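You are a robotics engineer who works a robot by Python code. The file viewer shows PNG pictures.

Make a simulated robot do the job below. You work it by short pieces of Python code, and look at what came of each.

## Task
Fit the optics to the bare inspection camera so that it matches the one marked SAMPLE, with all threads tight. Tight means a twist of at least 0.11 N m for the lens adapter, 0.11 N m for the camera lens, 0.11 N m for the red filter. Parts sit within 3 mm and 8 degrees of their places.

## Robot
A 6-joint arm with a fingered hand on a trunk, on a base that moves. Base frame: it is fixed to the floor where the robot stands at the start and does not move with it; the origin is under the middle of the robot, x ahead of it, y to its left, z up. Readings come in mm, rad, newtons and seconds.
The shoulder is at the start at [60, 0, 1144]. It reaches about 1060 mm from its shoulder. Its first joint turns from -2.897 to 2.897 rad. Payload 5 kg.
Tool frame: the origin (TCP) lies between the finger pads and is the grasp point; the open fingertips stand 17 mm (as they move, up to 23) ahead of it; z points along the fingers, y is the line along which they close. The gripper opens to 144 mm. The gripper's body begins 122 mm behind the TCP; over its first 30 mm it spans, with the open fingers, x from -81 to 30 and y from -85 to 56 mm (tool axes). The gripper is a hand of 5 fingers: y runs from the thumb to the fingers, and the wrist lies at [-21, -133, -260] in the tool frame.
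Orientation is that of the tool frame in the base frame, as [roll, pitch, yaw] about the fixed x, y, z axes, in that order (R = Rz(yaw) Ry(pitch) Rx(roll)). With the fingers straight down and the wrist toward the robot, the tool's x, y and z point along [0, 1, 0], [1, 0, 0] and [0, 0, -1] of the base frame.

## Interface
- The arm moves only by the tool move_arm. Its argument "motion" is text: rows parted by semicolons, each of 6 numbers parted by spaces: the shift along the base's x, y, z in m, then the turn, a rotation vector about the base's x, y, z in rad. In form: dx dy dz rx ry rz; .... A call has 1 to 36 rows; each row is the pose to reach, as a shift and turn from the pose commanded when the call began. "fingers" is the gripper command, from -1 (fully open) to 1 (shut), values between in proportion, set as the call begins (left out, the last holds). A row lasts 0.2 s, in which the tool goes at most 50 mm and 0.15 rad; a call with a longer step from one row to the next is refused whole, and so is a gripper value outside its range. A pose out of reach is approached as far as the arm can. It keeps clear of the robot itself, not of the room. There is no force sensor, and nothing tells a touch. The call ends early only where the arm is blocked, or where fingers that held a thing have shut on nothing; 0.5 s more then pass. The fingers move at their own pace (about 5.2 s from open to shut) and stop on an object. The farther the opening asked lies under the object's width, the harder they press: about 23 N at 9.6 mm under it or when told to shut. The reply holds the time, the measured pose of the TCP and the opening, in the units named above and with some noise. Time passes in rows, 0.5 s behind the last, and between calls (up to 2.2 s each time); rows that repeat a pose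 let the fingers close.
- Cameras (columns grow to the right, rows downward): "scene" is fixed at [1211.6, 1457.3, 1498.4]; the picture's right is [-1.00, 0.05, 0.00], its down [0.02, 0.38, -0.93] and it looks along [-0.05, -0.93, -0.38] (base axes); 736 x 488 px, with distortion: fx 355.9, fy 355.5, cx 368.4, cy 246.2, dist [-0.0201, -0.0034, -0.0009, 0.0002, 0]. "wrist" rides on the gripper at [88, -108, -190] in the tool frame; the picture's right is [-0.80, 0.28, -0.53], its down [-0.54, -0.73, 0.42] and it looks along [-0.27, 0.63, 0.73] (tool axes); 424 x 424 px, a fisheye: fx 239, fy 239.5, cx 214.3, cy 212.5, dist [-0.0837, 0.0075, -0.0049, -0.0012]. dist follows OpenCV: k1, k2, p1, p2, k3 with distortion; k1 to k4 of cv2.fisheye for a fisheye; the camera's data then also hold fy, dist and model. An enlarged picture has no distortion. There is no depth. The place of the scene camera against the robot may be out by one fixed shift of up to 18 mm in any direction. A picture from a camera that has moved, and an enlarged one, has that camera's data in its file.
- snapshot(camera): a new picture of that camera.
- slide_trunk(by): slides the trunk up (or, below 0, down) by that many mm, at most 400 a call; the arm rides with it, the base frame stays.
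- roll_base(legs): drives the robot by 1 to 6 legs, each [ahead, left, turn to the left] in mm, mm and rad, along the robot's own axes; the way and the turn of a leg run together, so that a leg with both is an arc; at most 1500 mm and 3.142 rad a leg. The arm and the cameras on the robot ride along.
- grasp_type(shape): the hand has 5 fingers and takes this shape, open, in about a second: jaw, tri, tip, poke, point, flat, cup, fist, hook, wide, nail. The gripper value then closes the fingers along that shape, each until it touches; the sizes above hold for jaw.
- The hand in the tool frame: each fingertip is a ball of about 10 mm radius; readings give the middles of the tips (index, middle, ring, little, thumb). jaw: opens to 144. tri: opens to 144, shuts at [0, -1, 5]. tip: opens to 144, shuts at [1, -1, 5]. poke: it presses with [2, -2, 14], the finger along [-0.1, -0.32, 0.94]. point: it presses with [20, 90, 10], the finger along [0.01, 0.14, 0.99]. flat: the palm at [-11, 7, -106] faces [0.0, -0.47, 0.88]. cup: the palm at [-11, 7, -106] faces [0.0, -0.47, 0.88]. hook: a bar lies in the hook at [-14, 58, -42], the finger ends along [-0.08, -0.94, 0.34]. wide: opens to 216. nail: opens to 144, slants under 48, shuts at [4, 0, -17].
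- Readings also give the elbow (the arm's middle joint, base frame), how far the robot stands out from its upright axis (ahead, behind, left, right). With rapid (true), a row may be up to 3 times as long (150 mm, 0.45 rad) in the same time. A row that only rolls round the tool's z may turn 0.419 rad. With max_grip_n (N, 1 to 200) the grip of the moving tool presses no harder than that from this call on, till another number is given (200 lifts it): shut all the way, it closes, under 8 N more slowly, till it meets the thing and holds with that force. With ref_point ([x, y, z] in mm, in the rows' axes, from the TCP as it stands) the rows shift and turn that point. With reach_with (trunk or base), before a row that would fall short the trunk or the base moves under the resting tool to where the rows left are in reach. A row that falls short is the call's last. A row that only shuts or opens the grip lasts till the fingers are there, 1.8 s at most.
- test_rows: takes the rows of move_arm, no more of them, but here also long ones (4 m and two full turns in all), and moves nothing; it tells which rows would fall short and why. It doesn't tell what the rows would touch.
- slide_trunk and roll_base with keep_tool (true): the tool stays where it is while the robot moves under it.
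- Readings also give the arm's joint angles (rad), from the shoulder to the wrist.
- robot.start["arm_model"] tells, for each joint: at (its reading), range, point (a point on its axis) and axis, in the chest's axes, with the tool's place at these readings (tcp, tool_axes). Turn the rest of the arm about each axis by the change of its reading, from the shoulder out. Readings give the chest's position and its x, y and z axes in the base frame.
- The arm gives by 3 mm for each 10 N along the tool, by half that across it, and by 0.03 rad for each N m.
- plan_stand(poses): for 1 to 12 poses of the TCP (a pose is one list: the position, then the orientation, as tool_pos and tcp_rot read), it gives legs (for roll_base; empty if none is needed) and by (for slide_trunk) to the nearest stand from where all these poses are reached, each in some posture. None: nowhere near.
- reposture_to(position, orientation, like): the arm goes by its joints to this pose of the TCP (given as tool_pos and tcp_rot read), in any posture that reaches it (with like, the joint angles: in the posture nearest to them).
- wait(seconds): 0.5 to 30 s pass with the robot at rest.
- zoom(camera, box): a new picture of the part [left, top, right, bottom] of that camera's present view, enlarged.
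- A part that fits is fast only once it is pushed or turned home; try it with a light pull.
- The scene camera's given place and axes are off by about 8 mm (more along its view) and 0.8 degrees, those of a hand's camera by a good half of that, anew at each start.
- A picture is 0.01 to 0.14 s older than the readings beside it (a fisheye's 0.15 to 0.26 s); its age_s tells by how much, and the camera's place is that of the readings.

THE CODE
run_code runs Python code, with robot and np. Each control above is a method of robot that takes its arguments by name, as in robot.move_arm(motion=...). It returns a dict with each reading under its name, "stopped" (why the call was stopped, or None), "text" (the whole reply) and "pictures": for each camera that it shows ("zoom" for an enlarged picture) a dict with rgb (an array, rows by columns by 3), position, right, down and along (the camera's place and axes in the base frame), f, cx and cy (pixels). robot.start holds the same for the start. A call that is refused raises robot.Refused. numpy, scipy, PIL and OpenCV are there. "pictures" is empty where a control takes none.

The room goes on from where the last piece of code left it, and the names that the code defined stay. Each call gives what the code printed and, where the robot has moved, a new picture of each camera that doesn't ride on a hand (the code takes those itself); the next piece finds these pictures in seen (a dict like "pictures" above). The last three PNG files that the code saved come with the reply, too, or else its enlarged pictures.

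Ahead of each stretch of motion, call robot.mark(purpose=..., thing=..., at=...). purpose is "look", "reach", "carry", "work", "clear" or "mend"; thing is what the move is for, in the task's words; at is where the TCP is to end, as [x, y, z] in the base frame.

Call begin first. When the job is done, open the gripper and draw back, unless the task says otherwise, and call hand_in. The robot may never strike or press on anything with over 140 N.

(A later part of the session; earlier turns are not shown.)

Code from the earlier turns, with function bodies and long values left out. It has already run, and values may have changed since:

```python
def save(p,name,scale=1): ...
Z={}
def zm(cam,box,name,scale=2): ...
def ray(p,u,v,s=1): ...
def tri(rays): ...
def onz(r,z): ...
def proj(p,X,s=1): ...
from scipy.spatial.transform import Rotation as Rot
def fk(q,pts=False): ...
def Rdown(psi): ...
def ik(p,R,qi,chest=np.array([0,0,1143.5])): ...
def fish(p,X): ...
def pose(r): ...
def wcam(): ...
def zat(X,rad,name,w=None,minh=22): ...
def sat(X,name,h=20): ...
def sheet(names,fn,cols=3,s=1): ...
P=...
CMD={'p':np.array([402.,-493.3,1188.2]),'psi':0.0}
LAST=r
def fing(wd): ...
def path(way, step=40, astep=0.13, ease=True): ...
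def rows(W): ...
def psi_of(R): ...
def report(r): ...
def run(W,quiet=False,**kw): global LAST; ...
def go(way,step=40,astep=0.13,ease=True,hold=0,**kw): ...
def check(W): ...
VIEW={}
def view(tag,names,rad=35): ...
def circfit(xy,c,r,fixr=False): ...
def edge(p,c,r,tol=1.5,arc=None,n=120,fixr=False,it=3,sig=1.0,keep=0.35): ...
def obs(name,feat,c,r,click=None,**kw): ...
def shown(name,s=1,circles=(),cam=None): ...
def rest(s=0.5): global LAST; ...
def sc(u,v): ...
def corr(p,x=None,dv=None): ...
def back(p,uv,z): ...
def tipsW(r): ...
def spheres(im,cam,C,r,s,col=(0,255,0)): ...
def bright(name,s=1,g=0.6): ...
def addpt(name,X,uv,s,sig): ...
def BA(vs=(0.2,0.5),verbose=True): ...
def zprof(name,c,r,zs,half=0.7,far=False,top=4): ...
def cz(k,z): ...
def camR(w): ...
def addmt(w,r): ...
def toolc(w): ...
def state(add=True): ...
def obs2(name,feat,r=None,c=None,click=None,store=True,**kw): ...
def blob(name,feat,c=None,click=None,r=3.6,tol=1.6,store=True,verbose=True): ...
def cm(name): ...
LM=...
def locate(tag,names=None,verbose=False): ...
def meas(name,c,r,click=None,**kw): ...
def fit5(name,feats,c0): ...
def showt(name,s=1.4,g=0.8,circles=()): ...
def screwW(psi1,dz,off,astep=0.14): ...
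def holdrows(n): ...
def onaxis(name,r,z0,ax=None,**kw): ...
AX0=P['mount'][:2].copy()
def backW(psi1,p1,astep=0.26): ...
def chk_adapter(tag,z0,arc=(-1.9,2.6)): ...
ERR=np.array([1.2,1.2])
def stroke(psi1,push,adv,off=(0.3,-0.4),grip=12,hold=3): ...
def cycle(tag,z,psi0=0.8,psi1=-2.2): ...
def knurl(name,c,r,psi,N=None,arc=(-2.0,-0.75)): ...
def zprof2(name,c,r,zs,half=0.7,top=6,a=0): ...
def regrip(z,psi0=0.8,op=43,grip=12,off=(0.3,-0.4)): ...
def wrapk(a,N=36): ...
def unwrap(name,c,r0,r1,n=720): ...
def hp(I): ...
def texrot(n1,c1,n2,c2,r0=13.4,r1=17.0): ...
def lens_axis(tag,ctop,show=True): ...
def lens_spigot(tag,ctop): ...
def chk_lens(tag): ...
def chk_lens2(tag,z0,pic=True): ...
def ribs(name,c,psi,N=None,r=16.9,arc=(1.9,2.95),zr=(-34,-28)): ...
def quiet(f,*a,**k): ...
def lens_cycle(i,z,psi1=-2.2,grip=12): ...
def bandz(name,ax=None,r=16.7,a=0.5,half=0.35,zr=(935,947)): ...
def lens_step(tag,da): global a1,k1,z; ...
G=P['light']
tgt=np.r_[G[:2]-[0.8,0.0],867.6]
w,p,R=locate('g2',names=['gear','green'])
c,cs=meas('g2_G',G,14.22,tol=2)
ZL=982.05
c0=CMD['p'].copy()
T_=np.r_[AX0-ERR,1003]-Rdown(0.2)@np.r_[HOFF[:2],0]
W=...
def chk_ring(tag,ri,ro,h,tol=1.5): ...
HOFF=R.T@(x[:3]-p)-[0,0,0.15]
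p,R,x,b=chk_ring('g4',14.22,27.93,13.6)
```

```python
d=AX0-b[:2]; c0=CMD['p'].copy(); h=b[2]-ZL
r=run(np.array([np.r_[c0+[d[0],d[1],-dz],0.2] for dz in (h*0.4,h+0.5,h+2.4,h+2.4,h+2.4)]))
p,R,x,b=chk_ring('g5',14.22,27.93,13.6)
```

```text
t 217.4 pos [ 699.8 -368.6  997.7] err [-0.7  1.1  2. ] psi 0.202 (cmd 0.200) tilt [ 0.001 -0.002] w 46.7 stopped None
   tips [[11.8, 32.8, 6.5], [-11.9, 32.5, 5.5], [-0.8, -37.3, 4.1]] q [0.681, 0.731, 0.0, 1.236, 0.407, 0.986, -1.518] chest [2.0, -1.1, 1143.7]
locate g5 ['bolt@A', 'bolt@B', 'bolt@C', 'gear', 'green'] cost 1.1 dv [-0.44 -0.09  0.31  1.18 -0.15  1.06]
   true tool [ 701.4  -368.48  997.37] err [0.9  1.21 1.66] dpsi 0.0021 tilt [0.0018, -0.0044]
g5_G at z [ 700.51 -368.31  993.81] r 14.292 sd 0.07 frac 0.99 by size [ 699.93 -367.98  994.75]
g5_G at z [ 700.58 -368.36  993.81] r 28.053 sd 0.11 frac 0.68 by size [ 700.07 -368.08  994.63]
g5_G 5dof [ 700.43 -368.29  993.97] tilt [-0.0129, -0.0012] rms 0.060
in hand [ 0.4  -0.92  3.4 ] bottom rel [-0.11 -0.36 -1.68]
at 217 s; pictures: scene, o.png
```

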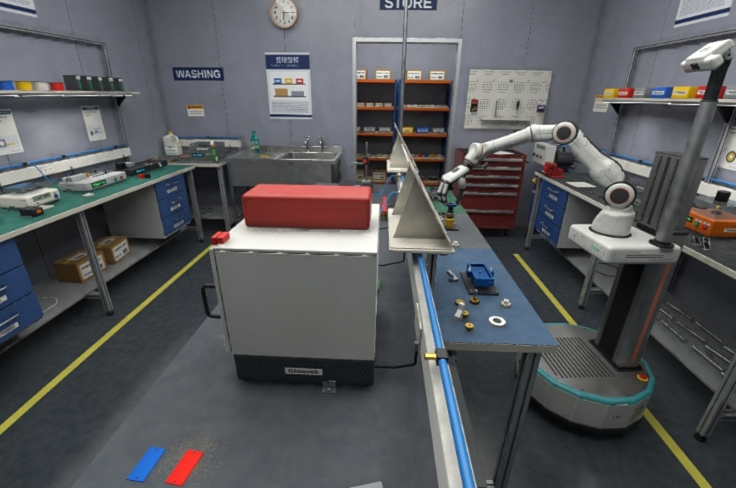

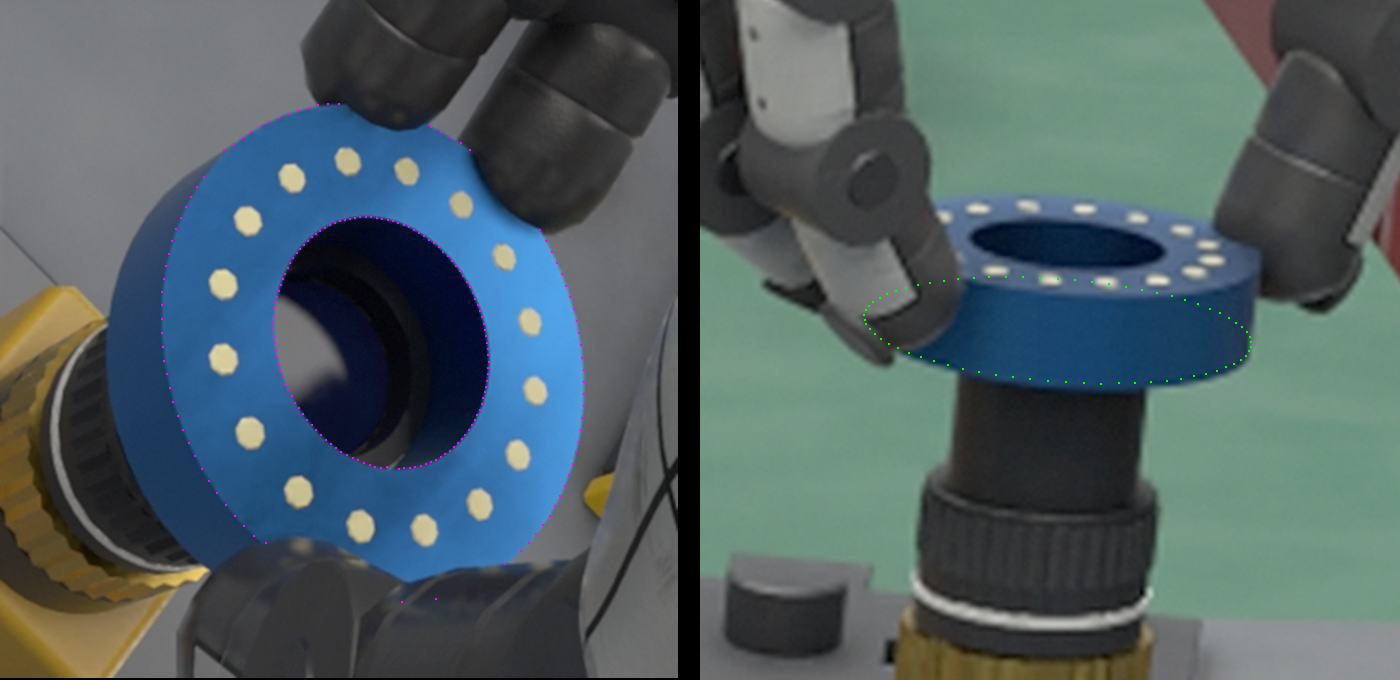

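```python
r=go([(CMD['p']+[0,0.2,-7],0.2)],step=3.5,hold=2)
p,R,x,b=chk_ring('g6',14.22,27.93,13.6)
if b[2]-ZL<-7.3:
    r=go([(CMD['p']+[0,0,-(b[2]-957.9)-2.0],0.2)],step=4,hold=2)
    p,R,x,b=chk_ring('g7',14.22,27.93,13.6)
```

```text
t 218.8 pos [ 700.7 -369.1  989. ] err [0.2 0.4 0.3] psi 0.202 (cmd 0.200) tilt [ 0.001 -0.002] w 47.9 stopped None
   tips [[11.8, 32.8, 6.5], [-12.3, 31.8, 4.7], [-0.4, -37.2, 3.5]] q [0.681, 0.74, 0.0, 1.241, 0.417, 0.974, -1.525] chest [2.0, -1.1, 1143.7]
locate g6 ['bolt@A', 'bolt@B', 'bolt@C', 'gear', 'green'] cost 1.0 dv [ 0.72 -0.36 -0.31 -0.7  -0.17 -0.48]
   true tool [ 701.86 -368.47  989.5 ] err [1.36 1.02 0.79] dpsi 0.0018 tilt [0.0018, -0.0036]
g6_G at z [ 700.97 -368.2   985.94] r 14.241 sd 0.07 frac 0.92 by size [ 700.8  -368.11  986.21]
g6_G at z [ 701.03 -368.21  985.94] r 27.986 sd 0.11 frac 0.68 by size [ 700.8  -368.08  986.31]
g6_G 5dof [ 700.95 -368.22  985.94] tilt [-0.0122, -0.0054] rms 0.065
in hand [ 0.44 -0.84  3.55] bottom rel [ 0.41 -0.24 -9.71]
t 220.5 pos [ 700.8 -369.6  974.4] err [ 0.3 -0.1  2.1] psi 0.202 (cmd 0.200) tilt [ 0.001 -0.002] w 48.3 stopped None
   tips [[11.8, 32.8, 6.5], [-12.3, 31.8, 4.7], [-0.4, -37.2, 3.5]] q [0.681, 0.757, 0.0, 1.251, 0.442, 0.948, -1.543] chest [2.0, -1.0, 1143.7]
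locate g7 ['bolt@A', 'bolt@B', 'bolt@C', 'gear', 'green'] cost 1.7 dv [ 0.51  1.12  0.17  0.81 -0.46 -0.99]
   true tool [ 701.58 -369.02  974.25] err [1.07 0.48 1.99] dpsi 0.0025 tilt [0.0018, -0.0032]
g7_G at z [ 700.76 -368.33  970.69] r 14.048 sd 0.13 frac 0.54 by size [ 702.18 -369.12  968.4 ]
g7_G at z [ 700.97 -368.6   970.69] r 28.053 sd 0.06 frac 0.69 by size [ 700.46 -368.32  971.51]
g7_G 5dof [ 700.72 -368.44  971.03] tilt [-0.0009, 0.0066] rms 0.208
in hand [ 0.75 -0.72  3.21] bottom rel [  0.03  -0.61 -24.62]
at 221 s; pictures: scene, o.png
```

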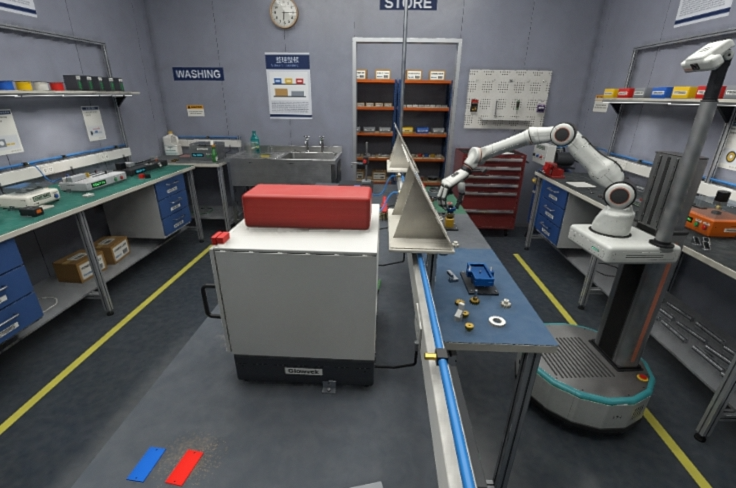

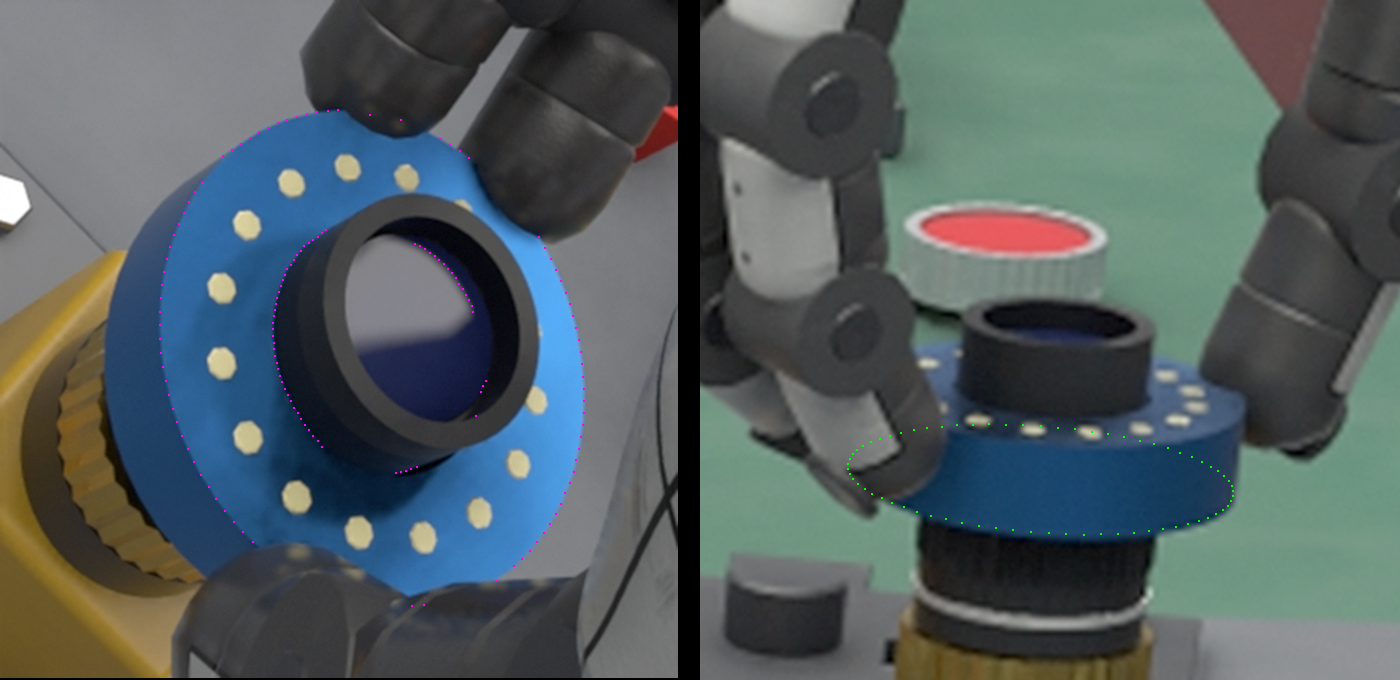

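```python
robot.mark(purpose='work',thing='ring light',at=[701,-368,973])
r=go([(CMD['p']+[0,0,-2.0],0.2)],step=4,hold=2)
w,p,R=locate('g8'); zat(np.r_[AX0,968],45,'g8_G',w); onaxis('g8_G',27.95,971,tol=1); onaxis('g8_G',11.25,982,tol=1)
Wh=P['white']
for ps in (0.2,0.5,0.8):
    e=Rot.from_matrix(Rdown(ps)).as_euler('xyz').tolist()
    print(ps,robot.plan_stand(poses=[[Wh[0],Wh[1],868]+e,[Wh[0],Wh[1],990]+e,[701,-368,1030]+Rot.from_matrix(Rdown(0.0)).as_euler('xyz').tolist()])['text'])
    for zt in (868,990):
        q,er=ik(np.r_[Wh[:2],zt],Rdown(ps),np.array([-0.6,0.9,0,1.0,0.1,0.9,-0.8])); print('  ',q.round(2),er)
for n,u,v,zz in (('gear3',707,124,876),('knob1',82,542,872),('knob2',5,330,872),('pinion',178,60,876)): print(n,onz(ray(corr(Z['s3']),u,v,1.4),zz).round(0))
Z['z1']=dict(z=0,**{k:v for k,v in robot.zoom(camera='scene',box=[420,230,560,350])['pictures']['zoom'].items()},cam='scene')
print('jaw part',onz(ray(corr(Z['z1']),236,368),852).round(0),'table corners',onz(ray(corr(Z['z1']),645,467),852).round(0),onz(ray(corr(Z['z1']),177,451),852).round(0))
o,d=ray(corr(Z['z1']),222,88); print('shelf corner ray',[(o+d*(yy-o[1])/d[1]).round(0) for yy in (400,500,600,700)])
print(tri([ray(cm('a2'),286,202),ray(corr(Z['z1']),222,88)]))
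```

```text
t 221.2 pos [ 701.  -369.6  974. ] err [ 0.5 -0.1  3.7] psi 0.202 (cmd 0.200) tilt [ 0.002 -0.004] w 48.9 stopped None
   tips [[11.8, 32.0, 5.4], [-12.3, 31.8, 4.7], [-0.4, -37.2, 3.5]] q [0.681, 0.757, 0.0, 1.251, 0.443, 0.946, -1.543] chest [1.7, -0.9, 1143.7]
locate g8 ['bolt@A', 'bolt@B', 'bolt@C', 'gear', 'green'] cost 1.4 dv [ 0.02  0.64 -0.29  0.1  -0.59  1.28]
   true tool [ 701.77 -368.93  973.89] err [1.27 0.56 3.63] dpsi 0.0020 tilt [0.0025, -0.0036]
g8_G at z [ 700.83 -368.45  971.  ] r 27.963 sd 0.08 frac 0.72 by size [ 700.77 -368.42  971.09]
   on axis z 971.51 lateral miss 0.41
g8_G at z [ 700.9  -367.89  982.  ] r 11.252 sd 0.06 frac 0.95 by size [ 700.88 -367.88  982.03]
   on axis z 982.21 lateral miss 0.11
0.2 legs: [[150.0, 75.0, 0.0]]
by: 0.0
   [-0.69  1.25  0.    0.64 -0.66  0.83  0.53] 8.672804327287595e-14
   [-0.69  1.14  0.    0.54 -0.65  1.06  0.35] 9.375576258282167e-10
0.5 legs: [[150.0, 75.0, 0.0]]
by: 0.0
   [-0.63  1.21  0.    0.71 -0.32  0.68  0.05] 9.789410160934583e-10
   [-0.63  1.09  0.    0.63 -0.35  0.91 -0.05] 3.871020648791722e-13
0.8 legs: [[150.0, 75.0, 0.0]]
by: 0.0
   [-0.58  1.26  0.    0.62  0.03  0.74 -0.55] 1.2287798205803832e-09
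   [-0.58  1.15  0.    0.51 -0.09  0.99 -0.56] 5.403374310247773e-11
gear3 [699. 426. 876.]
knob1 [868. 560. 872.]
knob2 [862. 491. 872.]
pinion [799. 399. 876.]
jaw part [889. 511. 852.] table corners [625. 639. 852.] [960. 614. 852.]
shelf corner ray [array([ 891.,  400., 1047.]), array([ 923.,  500., 1091.]), array([ 954.,  600., 1135.]), array([ 985.,  700., 1179.])]
(array([876.809, 127.116, 995.422]), [86.9, 86.9])
at 221 s; pictures: scene, 770_zoom.png, 771_zoom.png, 775_zoom.png
```

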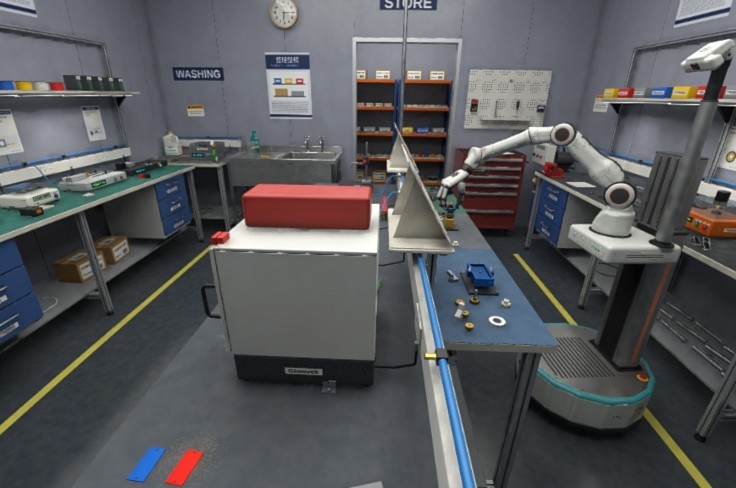

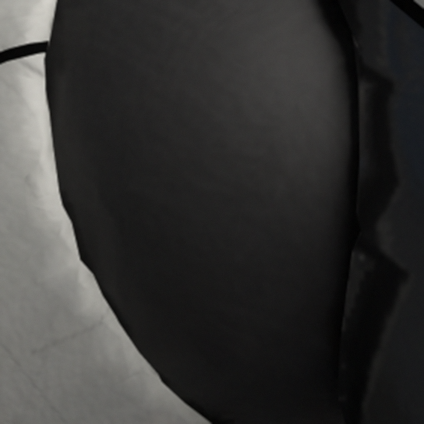

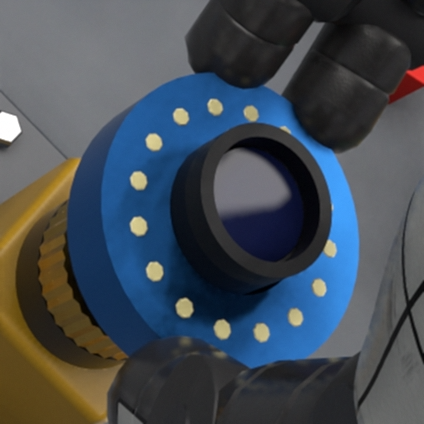

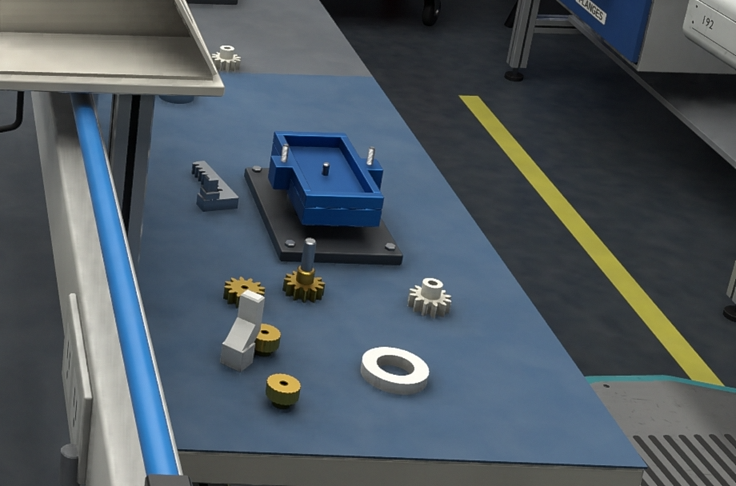

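```python
c0=CMD['p'].copy()
W=path([(c0+[0,0,20],0.2),(c0+[0,0,42],0.2),(c0+[0,35,58],0.22),([700,100,1015],0.6),([745,440,985],0.5),([Wh[0]-2,Wh[1]-12,945],0.5),([Wh[0]-1,Wh[1]-0.5,915],0.5)],step=44)
t=robot.test_rows(motion=rows(np.vstack([W,np.r_[Wh[:2],866,0.5]])))['text']; print(t,len(W)); check(W[::2])
```

```text
every row is in reach
fingertips at the last pose, as now bent (base frame): [[788.0, 549.0, 862.0], [800.0, 528.0, 862.0], [777.0, 489.0, 960.0], [785.0, 474.0, 967.0], [733.0, 506.0, 863.0]] 24
[ 700.5  -369.5   991.47    0.2 ] [ 0.68  0.75  1.23  0.41  0.98 -1.52] 
[ 700.47 -308.96 1027.48    0.24] [ 0.61  0.62  1.35  0.4   0.97 -1.48] 
[ 700.37 -224.17 1024.89    0.32] [ 0.5   0.51  1.52  0.46  0.89 -1.48] 
[ 700.28 -139.38 1022.31    0.39] [ 0.38  0.44  1.64  0.5   0.82 -1.45] 
[ 700.18  -54.59 1019.72    0.46] [ 0.25  0.4   1.71  0.52  0.75 -1.4 ] 
[ 700.08   30.2  1017.13    0.54] [ 0.11  0.38  1.74  0.52  0.69 -1.33] 
[ 701.96  114.81 1013.69    0.6 ] [-0.04  0.4   1.73  0.49  0.64 -1.2 ] 
[ 713.05  198.59 1006.3     0.57] [-0.19  0.45  1.66  0.37  0.54 -0.91] 
[724.14 282.36 998.91   0.55] [-0.33  0.54  1.54  0.17  0.51 -0.58] 
[735.22 366.14 991.52   0.52] [-0.46  0.67  1.36 -0.05  0.54 -0.26] 
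[747.26 448.53 980.22   0.5 ] [-0.56  0.83  1.11 -0.24  0.65 -0.05] 
[764.24 515.23 934.79   0.5 ] [-0.63  1.09  0.77 -0.32  0.75  0.01]
at 221 s; pictures: scene
```

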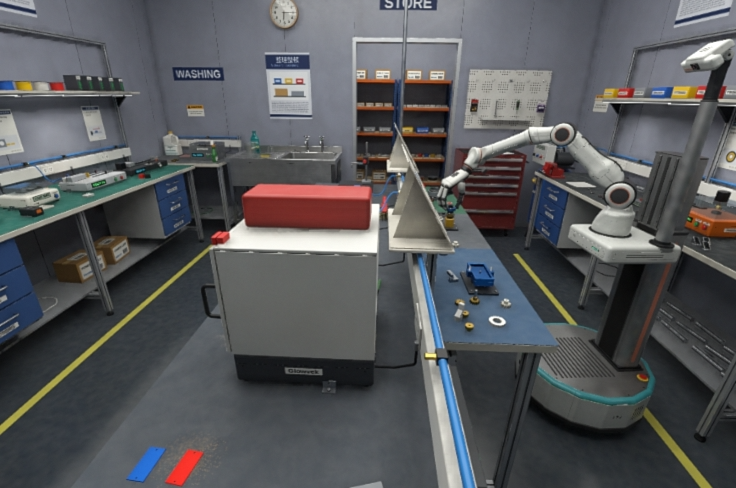

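```python
robot.mark(purpose='clear',thing='ring light',at=[701,-369,1015])
run(holdrows(1),fingers=fing(68))
robot.mark(purpose='reach',thing='white diffuser ring',at=[766,523,867])
r=run(np.vstack([W]+[W[-1:]]*3))
w,p,R=state(); VIEW['h1']=(w,None,dict(CMD))
zat(Wh,42,'h1_G',w); c,cs=meas('h1_G',Wh,25.1,tol=3); c,cs=meas('h1_G',c,14.15,tol=0.7); print('rel',c-p)
P['gear3']=np.array([699,426,876.]); zat(P['gear3'],30,'h1_gear3',w)
sat(Wh+[-5,0,20],'sh1',h=26)
showt('h1_G',1.5,1).save('o.png'); spheres(bright('sh1',1.4),cm('sh1'),tipsW(LAST),10,1.4).save('o2.png'); save(w,'w.png',2)
```

```text
t 222.7 pos [ 701.2 -368.3  972.6] err [0.7 1.2 2.3] psi 0.202 (cmd 0.200) tilt [ 0.001 -0.002] w 68.0 stopped None
   tips [[12.5, 43.1, 5.2], [-13.3, 44.3, 5.1], [0.2, -44.9, 4.6]] q [0.681, 0.759, 0.0, 1.255, 0.445, 0.944, -1.545] chest [2.0, -1.1, 1143.7]
t 228.9 pos [765.1 523.8 915.7] err [0.2 1.  0.7] psi 0.503 (cmd 0.500) tilt [-0.004 -0.003] w 68.0 stopped None
   tips [[12.5, 43.1, 5.2], [-13.3, 44.3, 5.1], [0.2, -44.9, 4.6]] q [-0.634, 1.133, 0.0, 0.726, -0.321, 0.749, 0.012] chest [2.1, 2.6, 1143.3]
  cam-tool [766.66 523.93 916.59] err [1.75 1.11 1.59] psi 0.5056 tilt [-0.002, -0.0014]
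h1_G at z [768.62 524.36 861.37] r 25.133 sd 0.02 frac 0.99 by size [768.44 524.4  861.69]
h1_G at z [768.61 524.37 861.37] r 14.331 sd 0.02 frac 1.00 by size [766.94 524.7  864.4 ]
rel [  1.956   0.433 -55.224]
at 229 s; pictures: scene, o.png, o2.png, w.png
```

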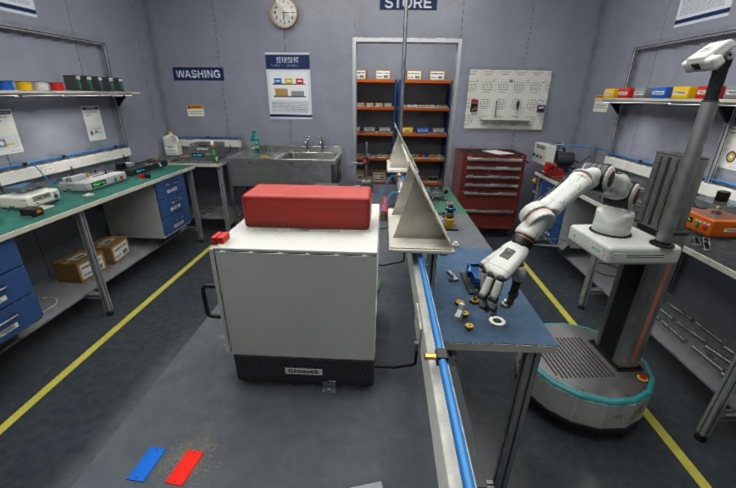

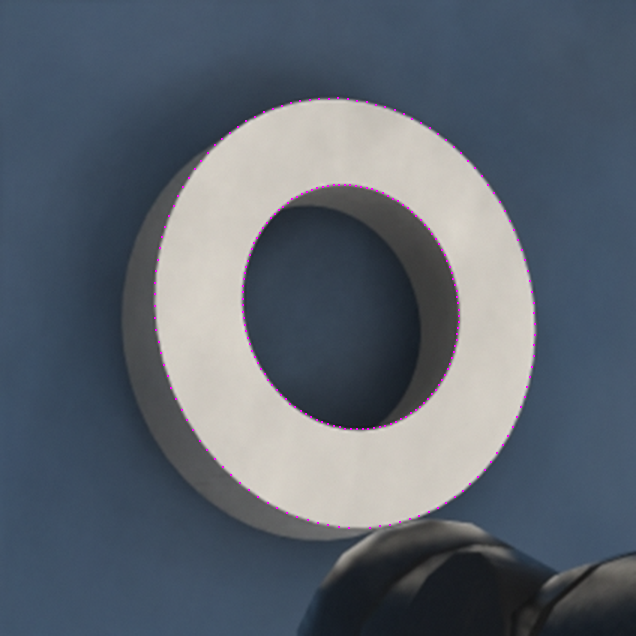

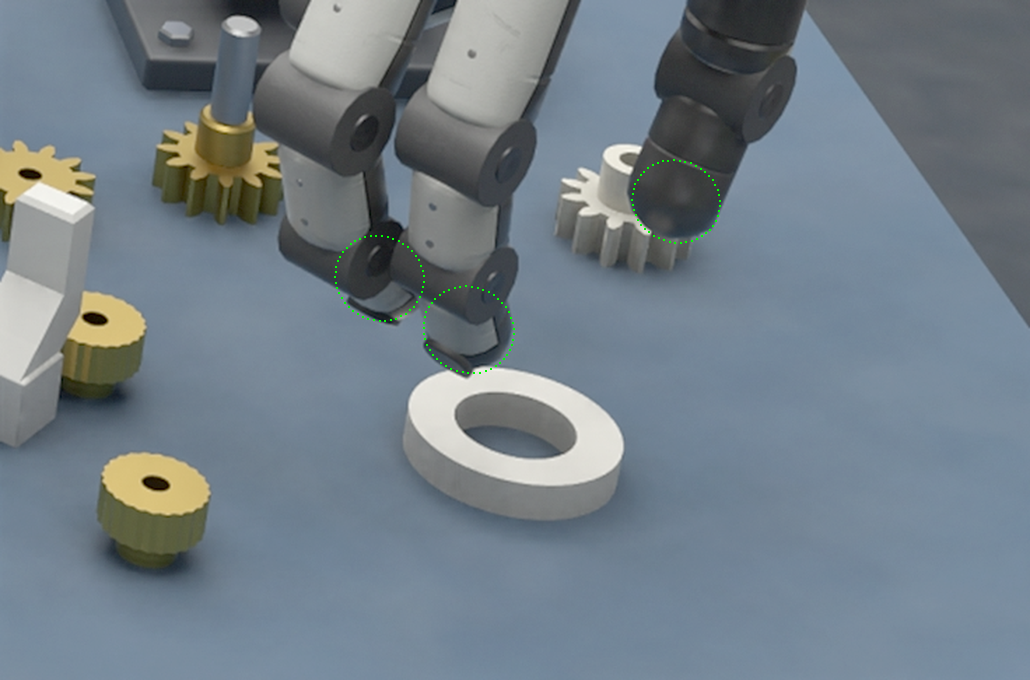

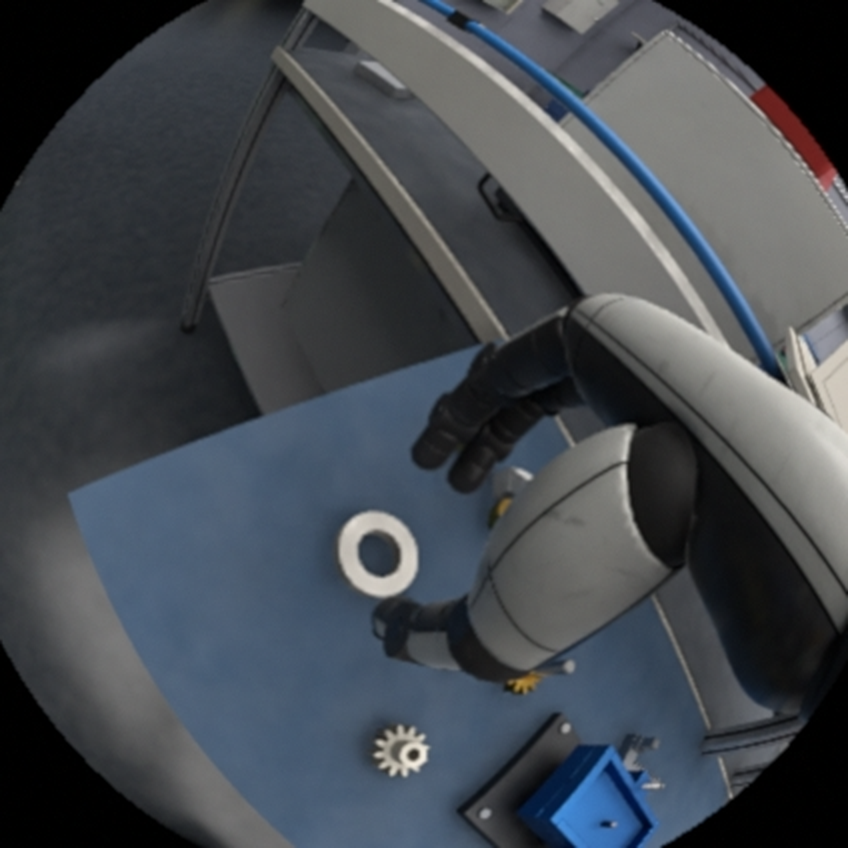

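```python
tgt=np.r_[CMD['p'][:2]+[1.9,0.5],866.0]
r=go([(tgt+[0,0,20],0.5),(tgt,0.5)],step=15,hold=2,fingers=fing(61))
w,p,R=state(); zat(Wh,42,'h2_G',w); c,cs=meas('h2_G',[768.2,524.3,861.8],25.1,tol=2.5); print('in hand',R.T@(c-p),R.T@(cs-p))
sat(Wh+[-5,0,10],'sh2',h=20)
r=run(holdrows(2),fingers=1,max_grip_n=9)
w,p,R=state(); zat(Wh,42,'h3_G',w); c,cs=meas('h3_G',c,14.3,tol=2.5); meas('h3_G',c,25.1,tol=0.7,keep=0.2); x=fit5('h3_G',[(14.3,0,1),(25.1,0,1)],c); print('in hand',R.T@(c-p),R.T@(x[:3]-p))
sat(Wh+[-5,0,10],'sh3',h=20)
sheet([showt('h2_G',1.4,1),showt('h3_G',1.4,1)],'o.png'); sheet(['sh2','sh3'],'o2.png')
```

```text
t 230.4 pos [767.2 523.8 866.7] err [0.4 0.5 0.7] psi 0.503 (cmd 0.500) tilt [-0.004 -0.003] w 61.9 stopped None
   tips [[11.3, 40.5, 4.4], [-11.9, 40.4, 4.2], [0.5, -41.5, 4.3]] q [-0.63, 1.203, 0.0, 0.721, -0.311, 0.674, 0.044] chest [2.1, 2.6, 1143.3]
  cam-tool [768.74 523.8  867.63] err [1.94 0.48 1.63] psi 0.5032 tilt [-0.0022, -0.0005]
h2_G at z [767.87 526.9  861.8 ] r 24.986 sd 0.03 frac 1.00 by size [768.46 526.79 860.93]
in hand [3.13  0.743 5.835] [2.752 1.209 6.699]
t 232.3 pos [767.1 523.7 866.9] err [0.3 0.4 0.9] psi 0.503 (cmd 0.500) tilt [-0.005 -0.004] w 42.4 stopped None
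   tips [[11.3, 30.9, 5.1], [-12.0, 29.1, 5.1], [-0.3, -33.4, 4.8]] q [-0.63, 1.203, 0.0, 0.719, -0.311, 0.679, 0.042] chest [2.0, 2.6, 1143.3]
  cam-tool [768.56 523.72 867.76] err [1.76 0.4  1.76] psi 0.5034 tilt [-0.0036, -0.0016]
h3_G at z [767.04 526.29 861.8 ] r 14.245 sd 0.01 frac 1.00 by size [767.54 526.19 861.06]
h3_G at z [767.06 526.29 861.8 ] r 24.985 sd 0.04 frac 0.72 by size [767.65 526.18 860.92]
h3_G 5dof [767.59 526.18 861.  ] tilt [-0.0003, -0.0007] rms 0.031
in hand [ 2.976 -0.071  5.96 ] [2.622 0.359 6.756]
at 232 s; pictures: scene, o.png, o2.png
```

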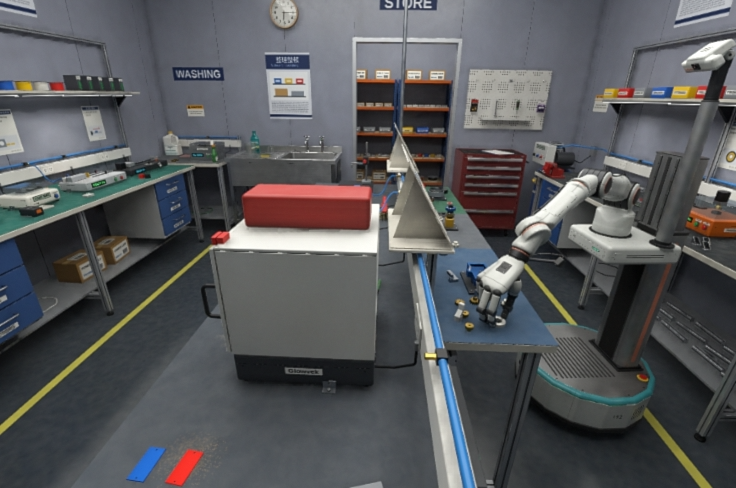

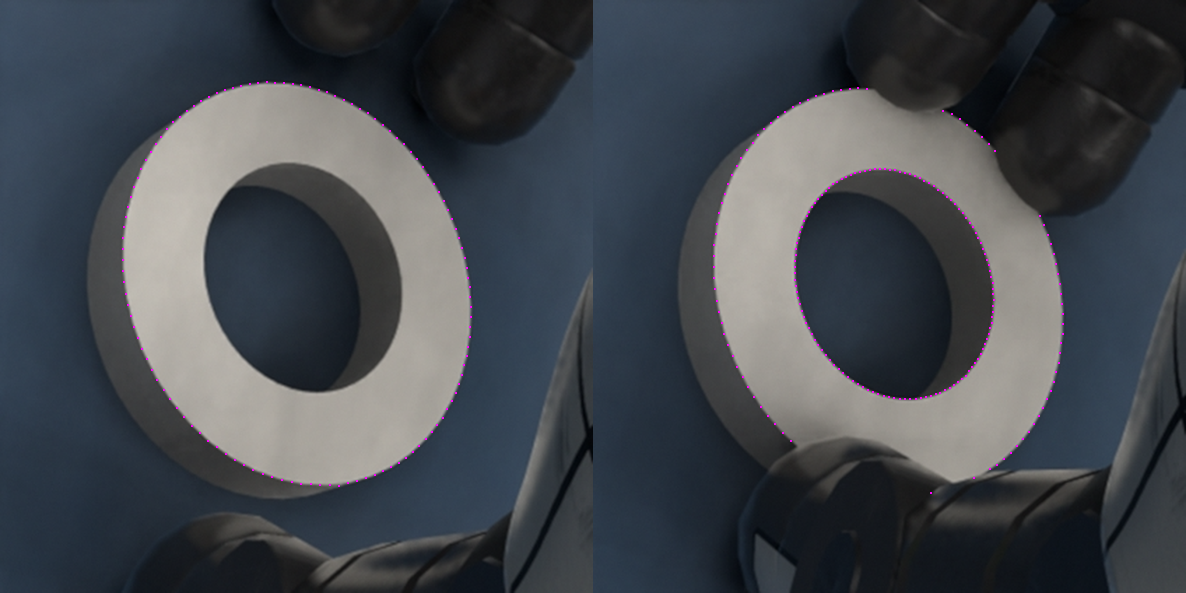

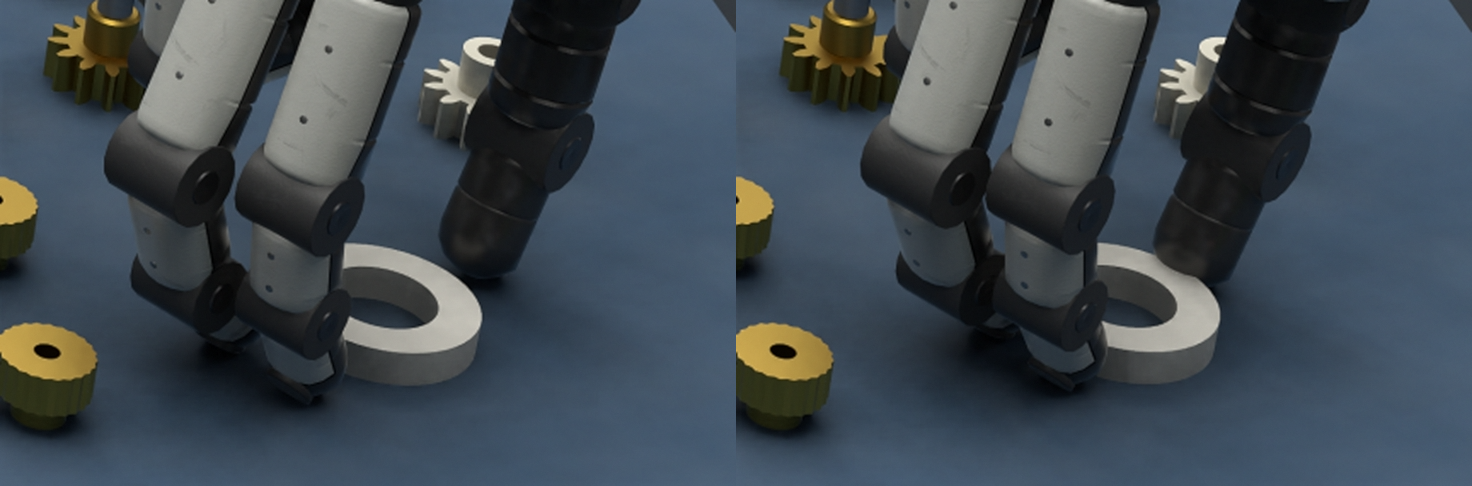

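```python
HOFF=np.array([2.75,0.2,6.4])
robot.mark(purpose='carry',thing='white diffuser ring',at=[701,-370,988])
c0=CMD['p'].copy()
r=run(np.array([np.r_[c0+[0,0,dz],0.5] for dz in (4,12,20)]))
w,p,R=state(False); zat(p,42,'h4_G',w); c,cs=meas('h4_G',p+R@HOFF,14.3,tol=2.5); meas('h4_G',c,25.07,tol=0.9,keep=0.3); x=fit5('h4_G',[(14.3,0,1),(25.07,0,1)],c); print('in hand',R.T@(c-p),R.T@(x[:3]-p))
sat(Wh+[-5,0,20],'sh4',h=20); sheet([showt('h4_G',1.2,1),'sh4'],'o.png')
```

```text
t 233.3 pos [767.3 523.5 886.7] err [0.5 0.2 0.7] psi 0.503 (cmd 0.500) tilt [-0.004 -0.003] w 41.1 stopped None
   tips [[13.2, 30.7, 4.9], [-12.0, 29.1, 5.1], [-0.3, -33.4, 4.8]] q [-0.632, 1.176, 0.0, 0.719, -0.316, 0.709, 0.03] chest [2.1, 2.6, 1143.3]
  cam-tool [767.07 523.62 886.16] err [0.27 0.29 0.16] psi 0.5023 tilt [-0.0045, -0.0024]
h4_G at z [765.26 526.33 879.76] r 14.220 sd 0.06 frac 1.00 by size [765.97 526.19 878.69]
h4_G at z [765.28 526.41 879.76] r 24.905 sd 0.08 frac 0.77 by size [766.12 526.25 878.5 ]
h4_G 5dof [765.65 526.25 879.19] tilt [0.004, -0.0134] rms 0.045
in hand [ 3.251 -0.25   6.402] [2.992 0.057 6.978]
at 233 s; pictures: scene, o.png
```

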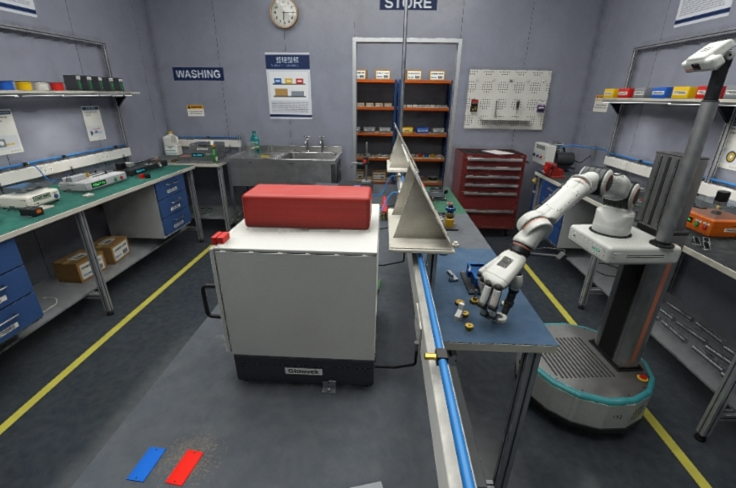

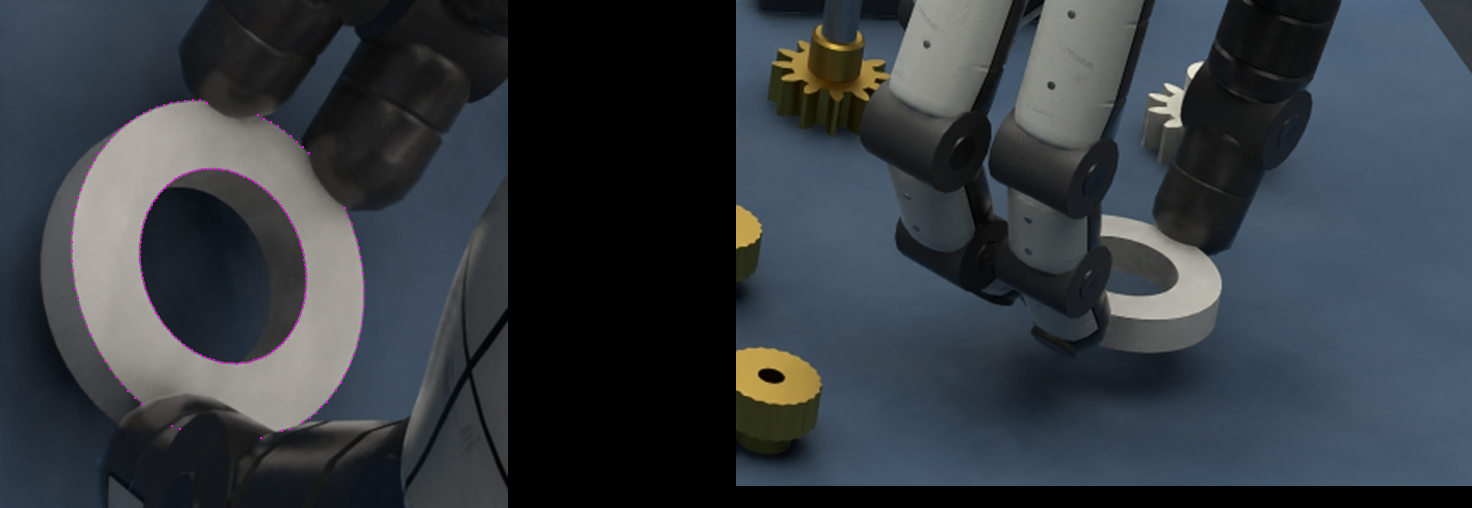

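```python
rest(1.0)
w,p,R=state(False); zat(p,42,'h5_G',w); c,cs=meas('h5_G',p+R@HOFF,14.3,tol=2.5); meas('h5_G',c,25.07,tol=0.9,keep=0.3); x=fit5('h5_G',[(14.3,0,1),(25.07,0,1)],c); print('in hand',R.T@(c-p),R.T@(x[:3]-p))
```

```text
t 234.3 pos [766.7 524.5 887.8] err [-0.1  1.2  1.8] psi 0.503 (cmd 0.500) tilt [-0.004 -0.003] w 41.1 stopped None
   tips [[13.2, 30.7, 4.9], [-12.0, 29.1, 5.1], [-0.3, -33.4, 4.8]] q [-0.632, 1.178, 0.0, 0.717, -0.316, 0.709, 0.03] chest [2.2, 2.7, 1143.3]
  cam-tool [769.21 522.84 885.85] err [ 2.4  -0.48 -0.15] psi 0.5038 tilt [-0.0024, -0.0023]
h5_G at z [767.38 525.56 879.44] r 14.236 sd 0.07 frac 1.00 by size [767.96 525.45 878.58]
h5_G at z [767.4  525.63 879.44] r 24.918 sd 0.08 frac 0.78 by size [768.18 525.49 878.28]
h5_G 5dof [767.76 525.48 878.87] tilt [0.0015, -0.015] rms 0.046
in hand [ 3.271 -0.269  6.401] [3.012 0.029 6.969]
at 234 s; pictures: scene, 802_zoom.png
```

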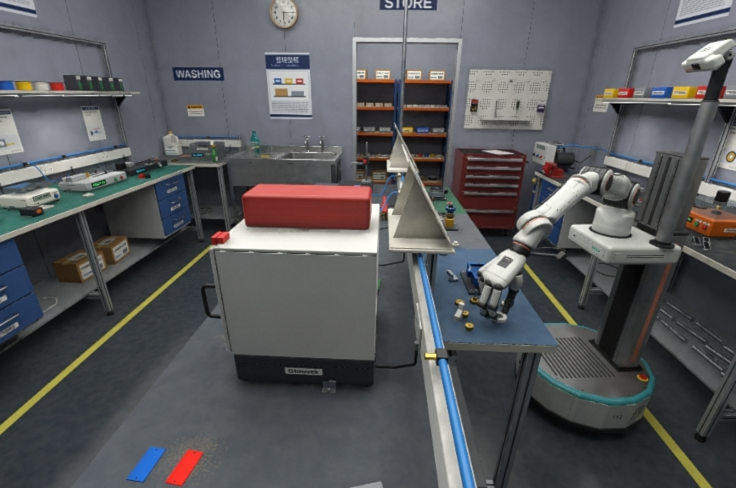

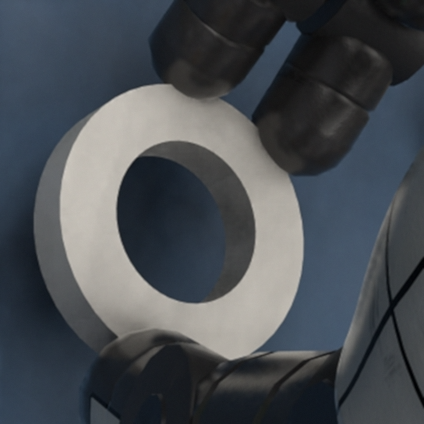

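```python
HOFF=np.array([3.05,0.0,6.85]); ZL=982.1
c0=CMD['p'].copy(); T_=np.r_[AX0-[1.1,0.8],1002]-Rdown(0.2)@np.r_[HOFF[:2],0]
W=path([(c0+[0,-4,25],0.5),(c0+[-6,-25,65],0.5),(c0+[-20,-85,100],0.5),([703,100,1020],0.58),(T_+[0,90,30],0.25),(T_+[0,20,26],0.2),(T_+[0,0,14],0.2),(T_+[0,0,5],0.2)],step=38)
W=np.vstack([W,np.r_[T_,0.2]]); print(len(W))
r=run(np.vstack([W]+[W[-1:]]*4))
p,R,x,b=chk_ring('h6',14.3,25.05,10)
```

```text
28
t 235.3 pos [759.2 487.5 954.6] err [ 59.  859.2 -47.4] psi 0.501 (cmd 0.200) tilt [-0.004 -0.001] w 22.7 stopped stopped in row 3: the held thing left the tool; the commanded pose is now the measured one
   tips [[11.7, 21.4, 6.0], [-12.1, 20.9, 6.3], [0.2, -23.3, 4.1]] q [-0.597, 0.969, 0.0, 0.927, -0.276, 0.702, -0.026] chest [2.3, 2.6, 1143.2]
time: 235.3
tool_pos: [759.2, 487.5, 954.6]
tcp_rot: [-3.137, -0.001, 2.072]
width: 22.7
shape: tri
fingertips: [[11.7, 21.4, 6.0], [-12.1, 20.9, 6.3], [-35.9, -10.1, -78.7], [-51.5, -12.1, -87.9], [0.2, -23.3, 4.1]]
joint angles: [-0.597, 0.969, 0.0, 0.927, -0.276, 0.702, -0.026]
elbow: [320.3, 176.7, 1312.6]
joints allow a turn about the tool's z of: [0.873, -0.698]
trunk travel left (down, up): [-553.0, 37.0]
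robot x, y, heading: [-0.9, -0.8, -0.001]
stands out: [838.0, 319.0, 542.0, 319.0]
chest position: [2.3, 2.6, 1143.2]
chest axes: [[1.0, 0.0001, -0.0017], [-0.0001, 1.0, -0.0019], [0.0017, 0.0019, 1.0]]
stopped in row 3: the held thing left the tool; the commanded pose is now the measured one
locate h6 [] cost 0.0 dv [0. 0. 0. 0. 0. 0.]
   true tool [758.59 485.74 955.39] err [ 58.37 857.44 -46.61] dpsi 0.3035 tilt [-0.0041, -0.0018]
h6_G at z [757.51 489.37 948.54] r 15.157 sd 0.12 frac 0.12 by size [750.22 490.68 959.39]
h6_G at z [757.23 489.63 948.54] r 25.073 sd 0.12 frac 0.28 by size [757.11 489.65 948.72]
h6_G 5dof [755.68 490.12 951.16] tilt [0.006, -0.0275] rms 0.451
in hand [ 5.24 -0.42  4.23] bottom rel [ 54.91 858.3  -40.94]
at 236 s; pictures: scene, o.png
```

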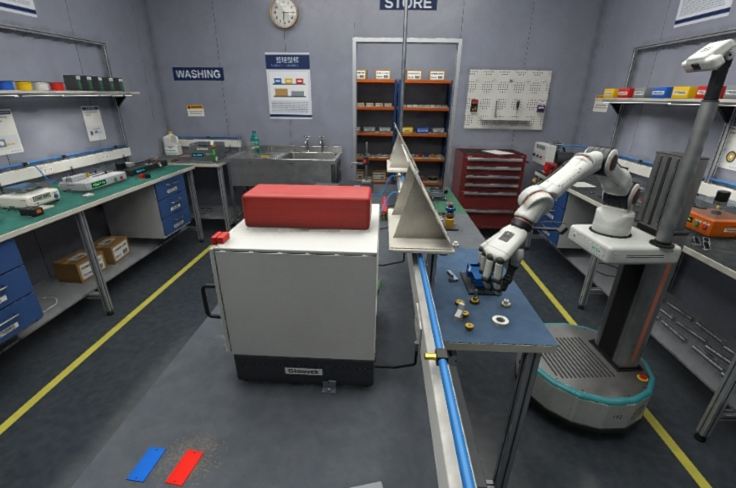

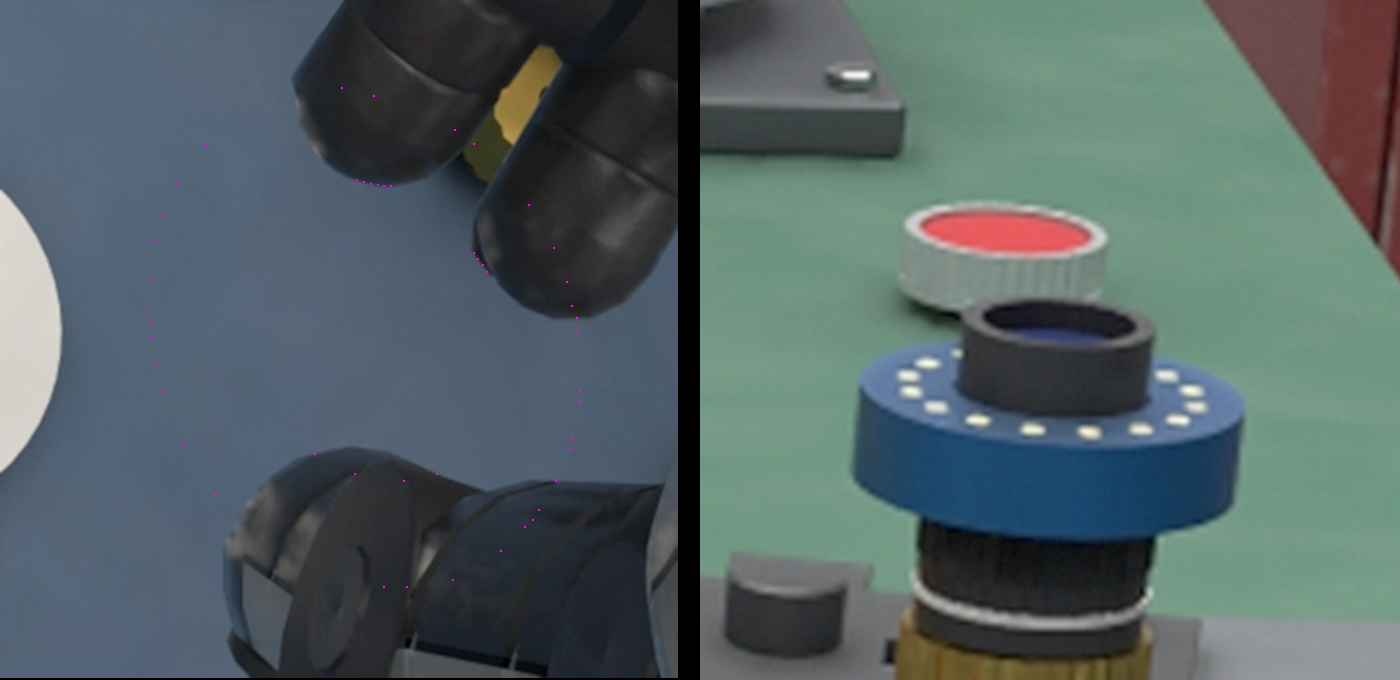

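```python
CMD['p']=np.array([758.8,486.6,954.6]); CMD['psi']=0.502
w,p,R=state(False); save(w,'w.png',2)
sat(Wh+[-15,0,20],'sh7',h=26); save(Z['sh7'],'o.png',1.4)
```

```text
cam-tool [758.56 485.72 955.2 ] err [-0.24 -0.88  0.6 ] psi 0.5040 tilt [-0.0043, -0.0033]
at 236 s; pictures: w.png, o.png
```

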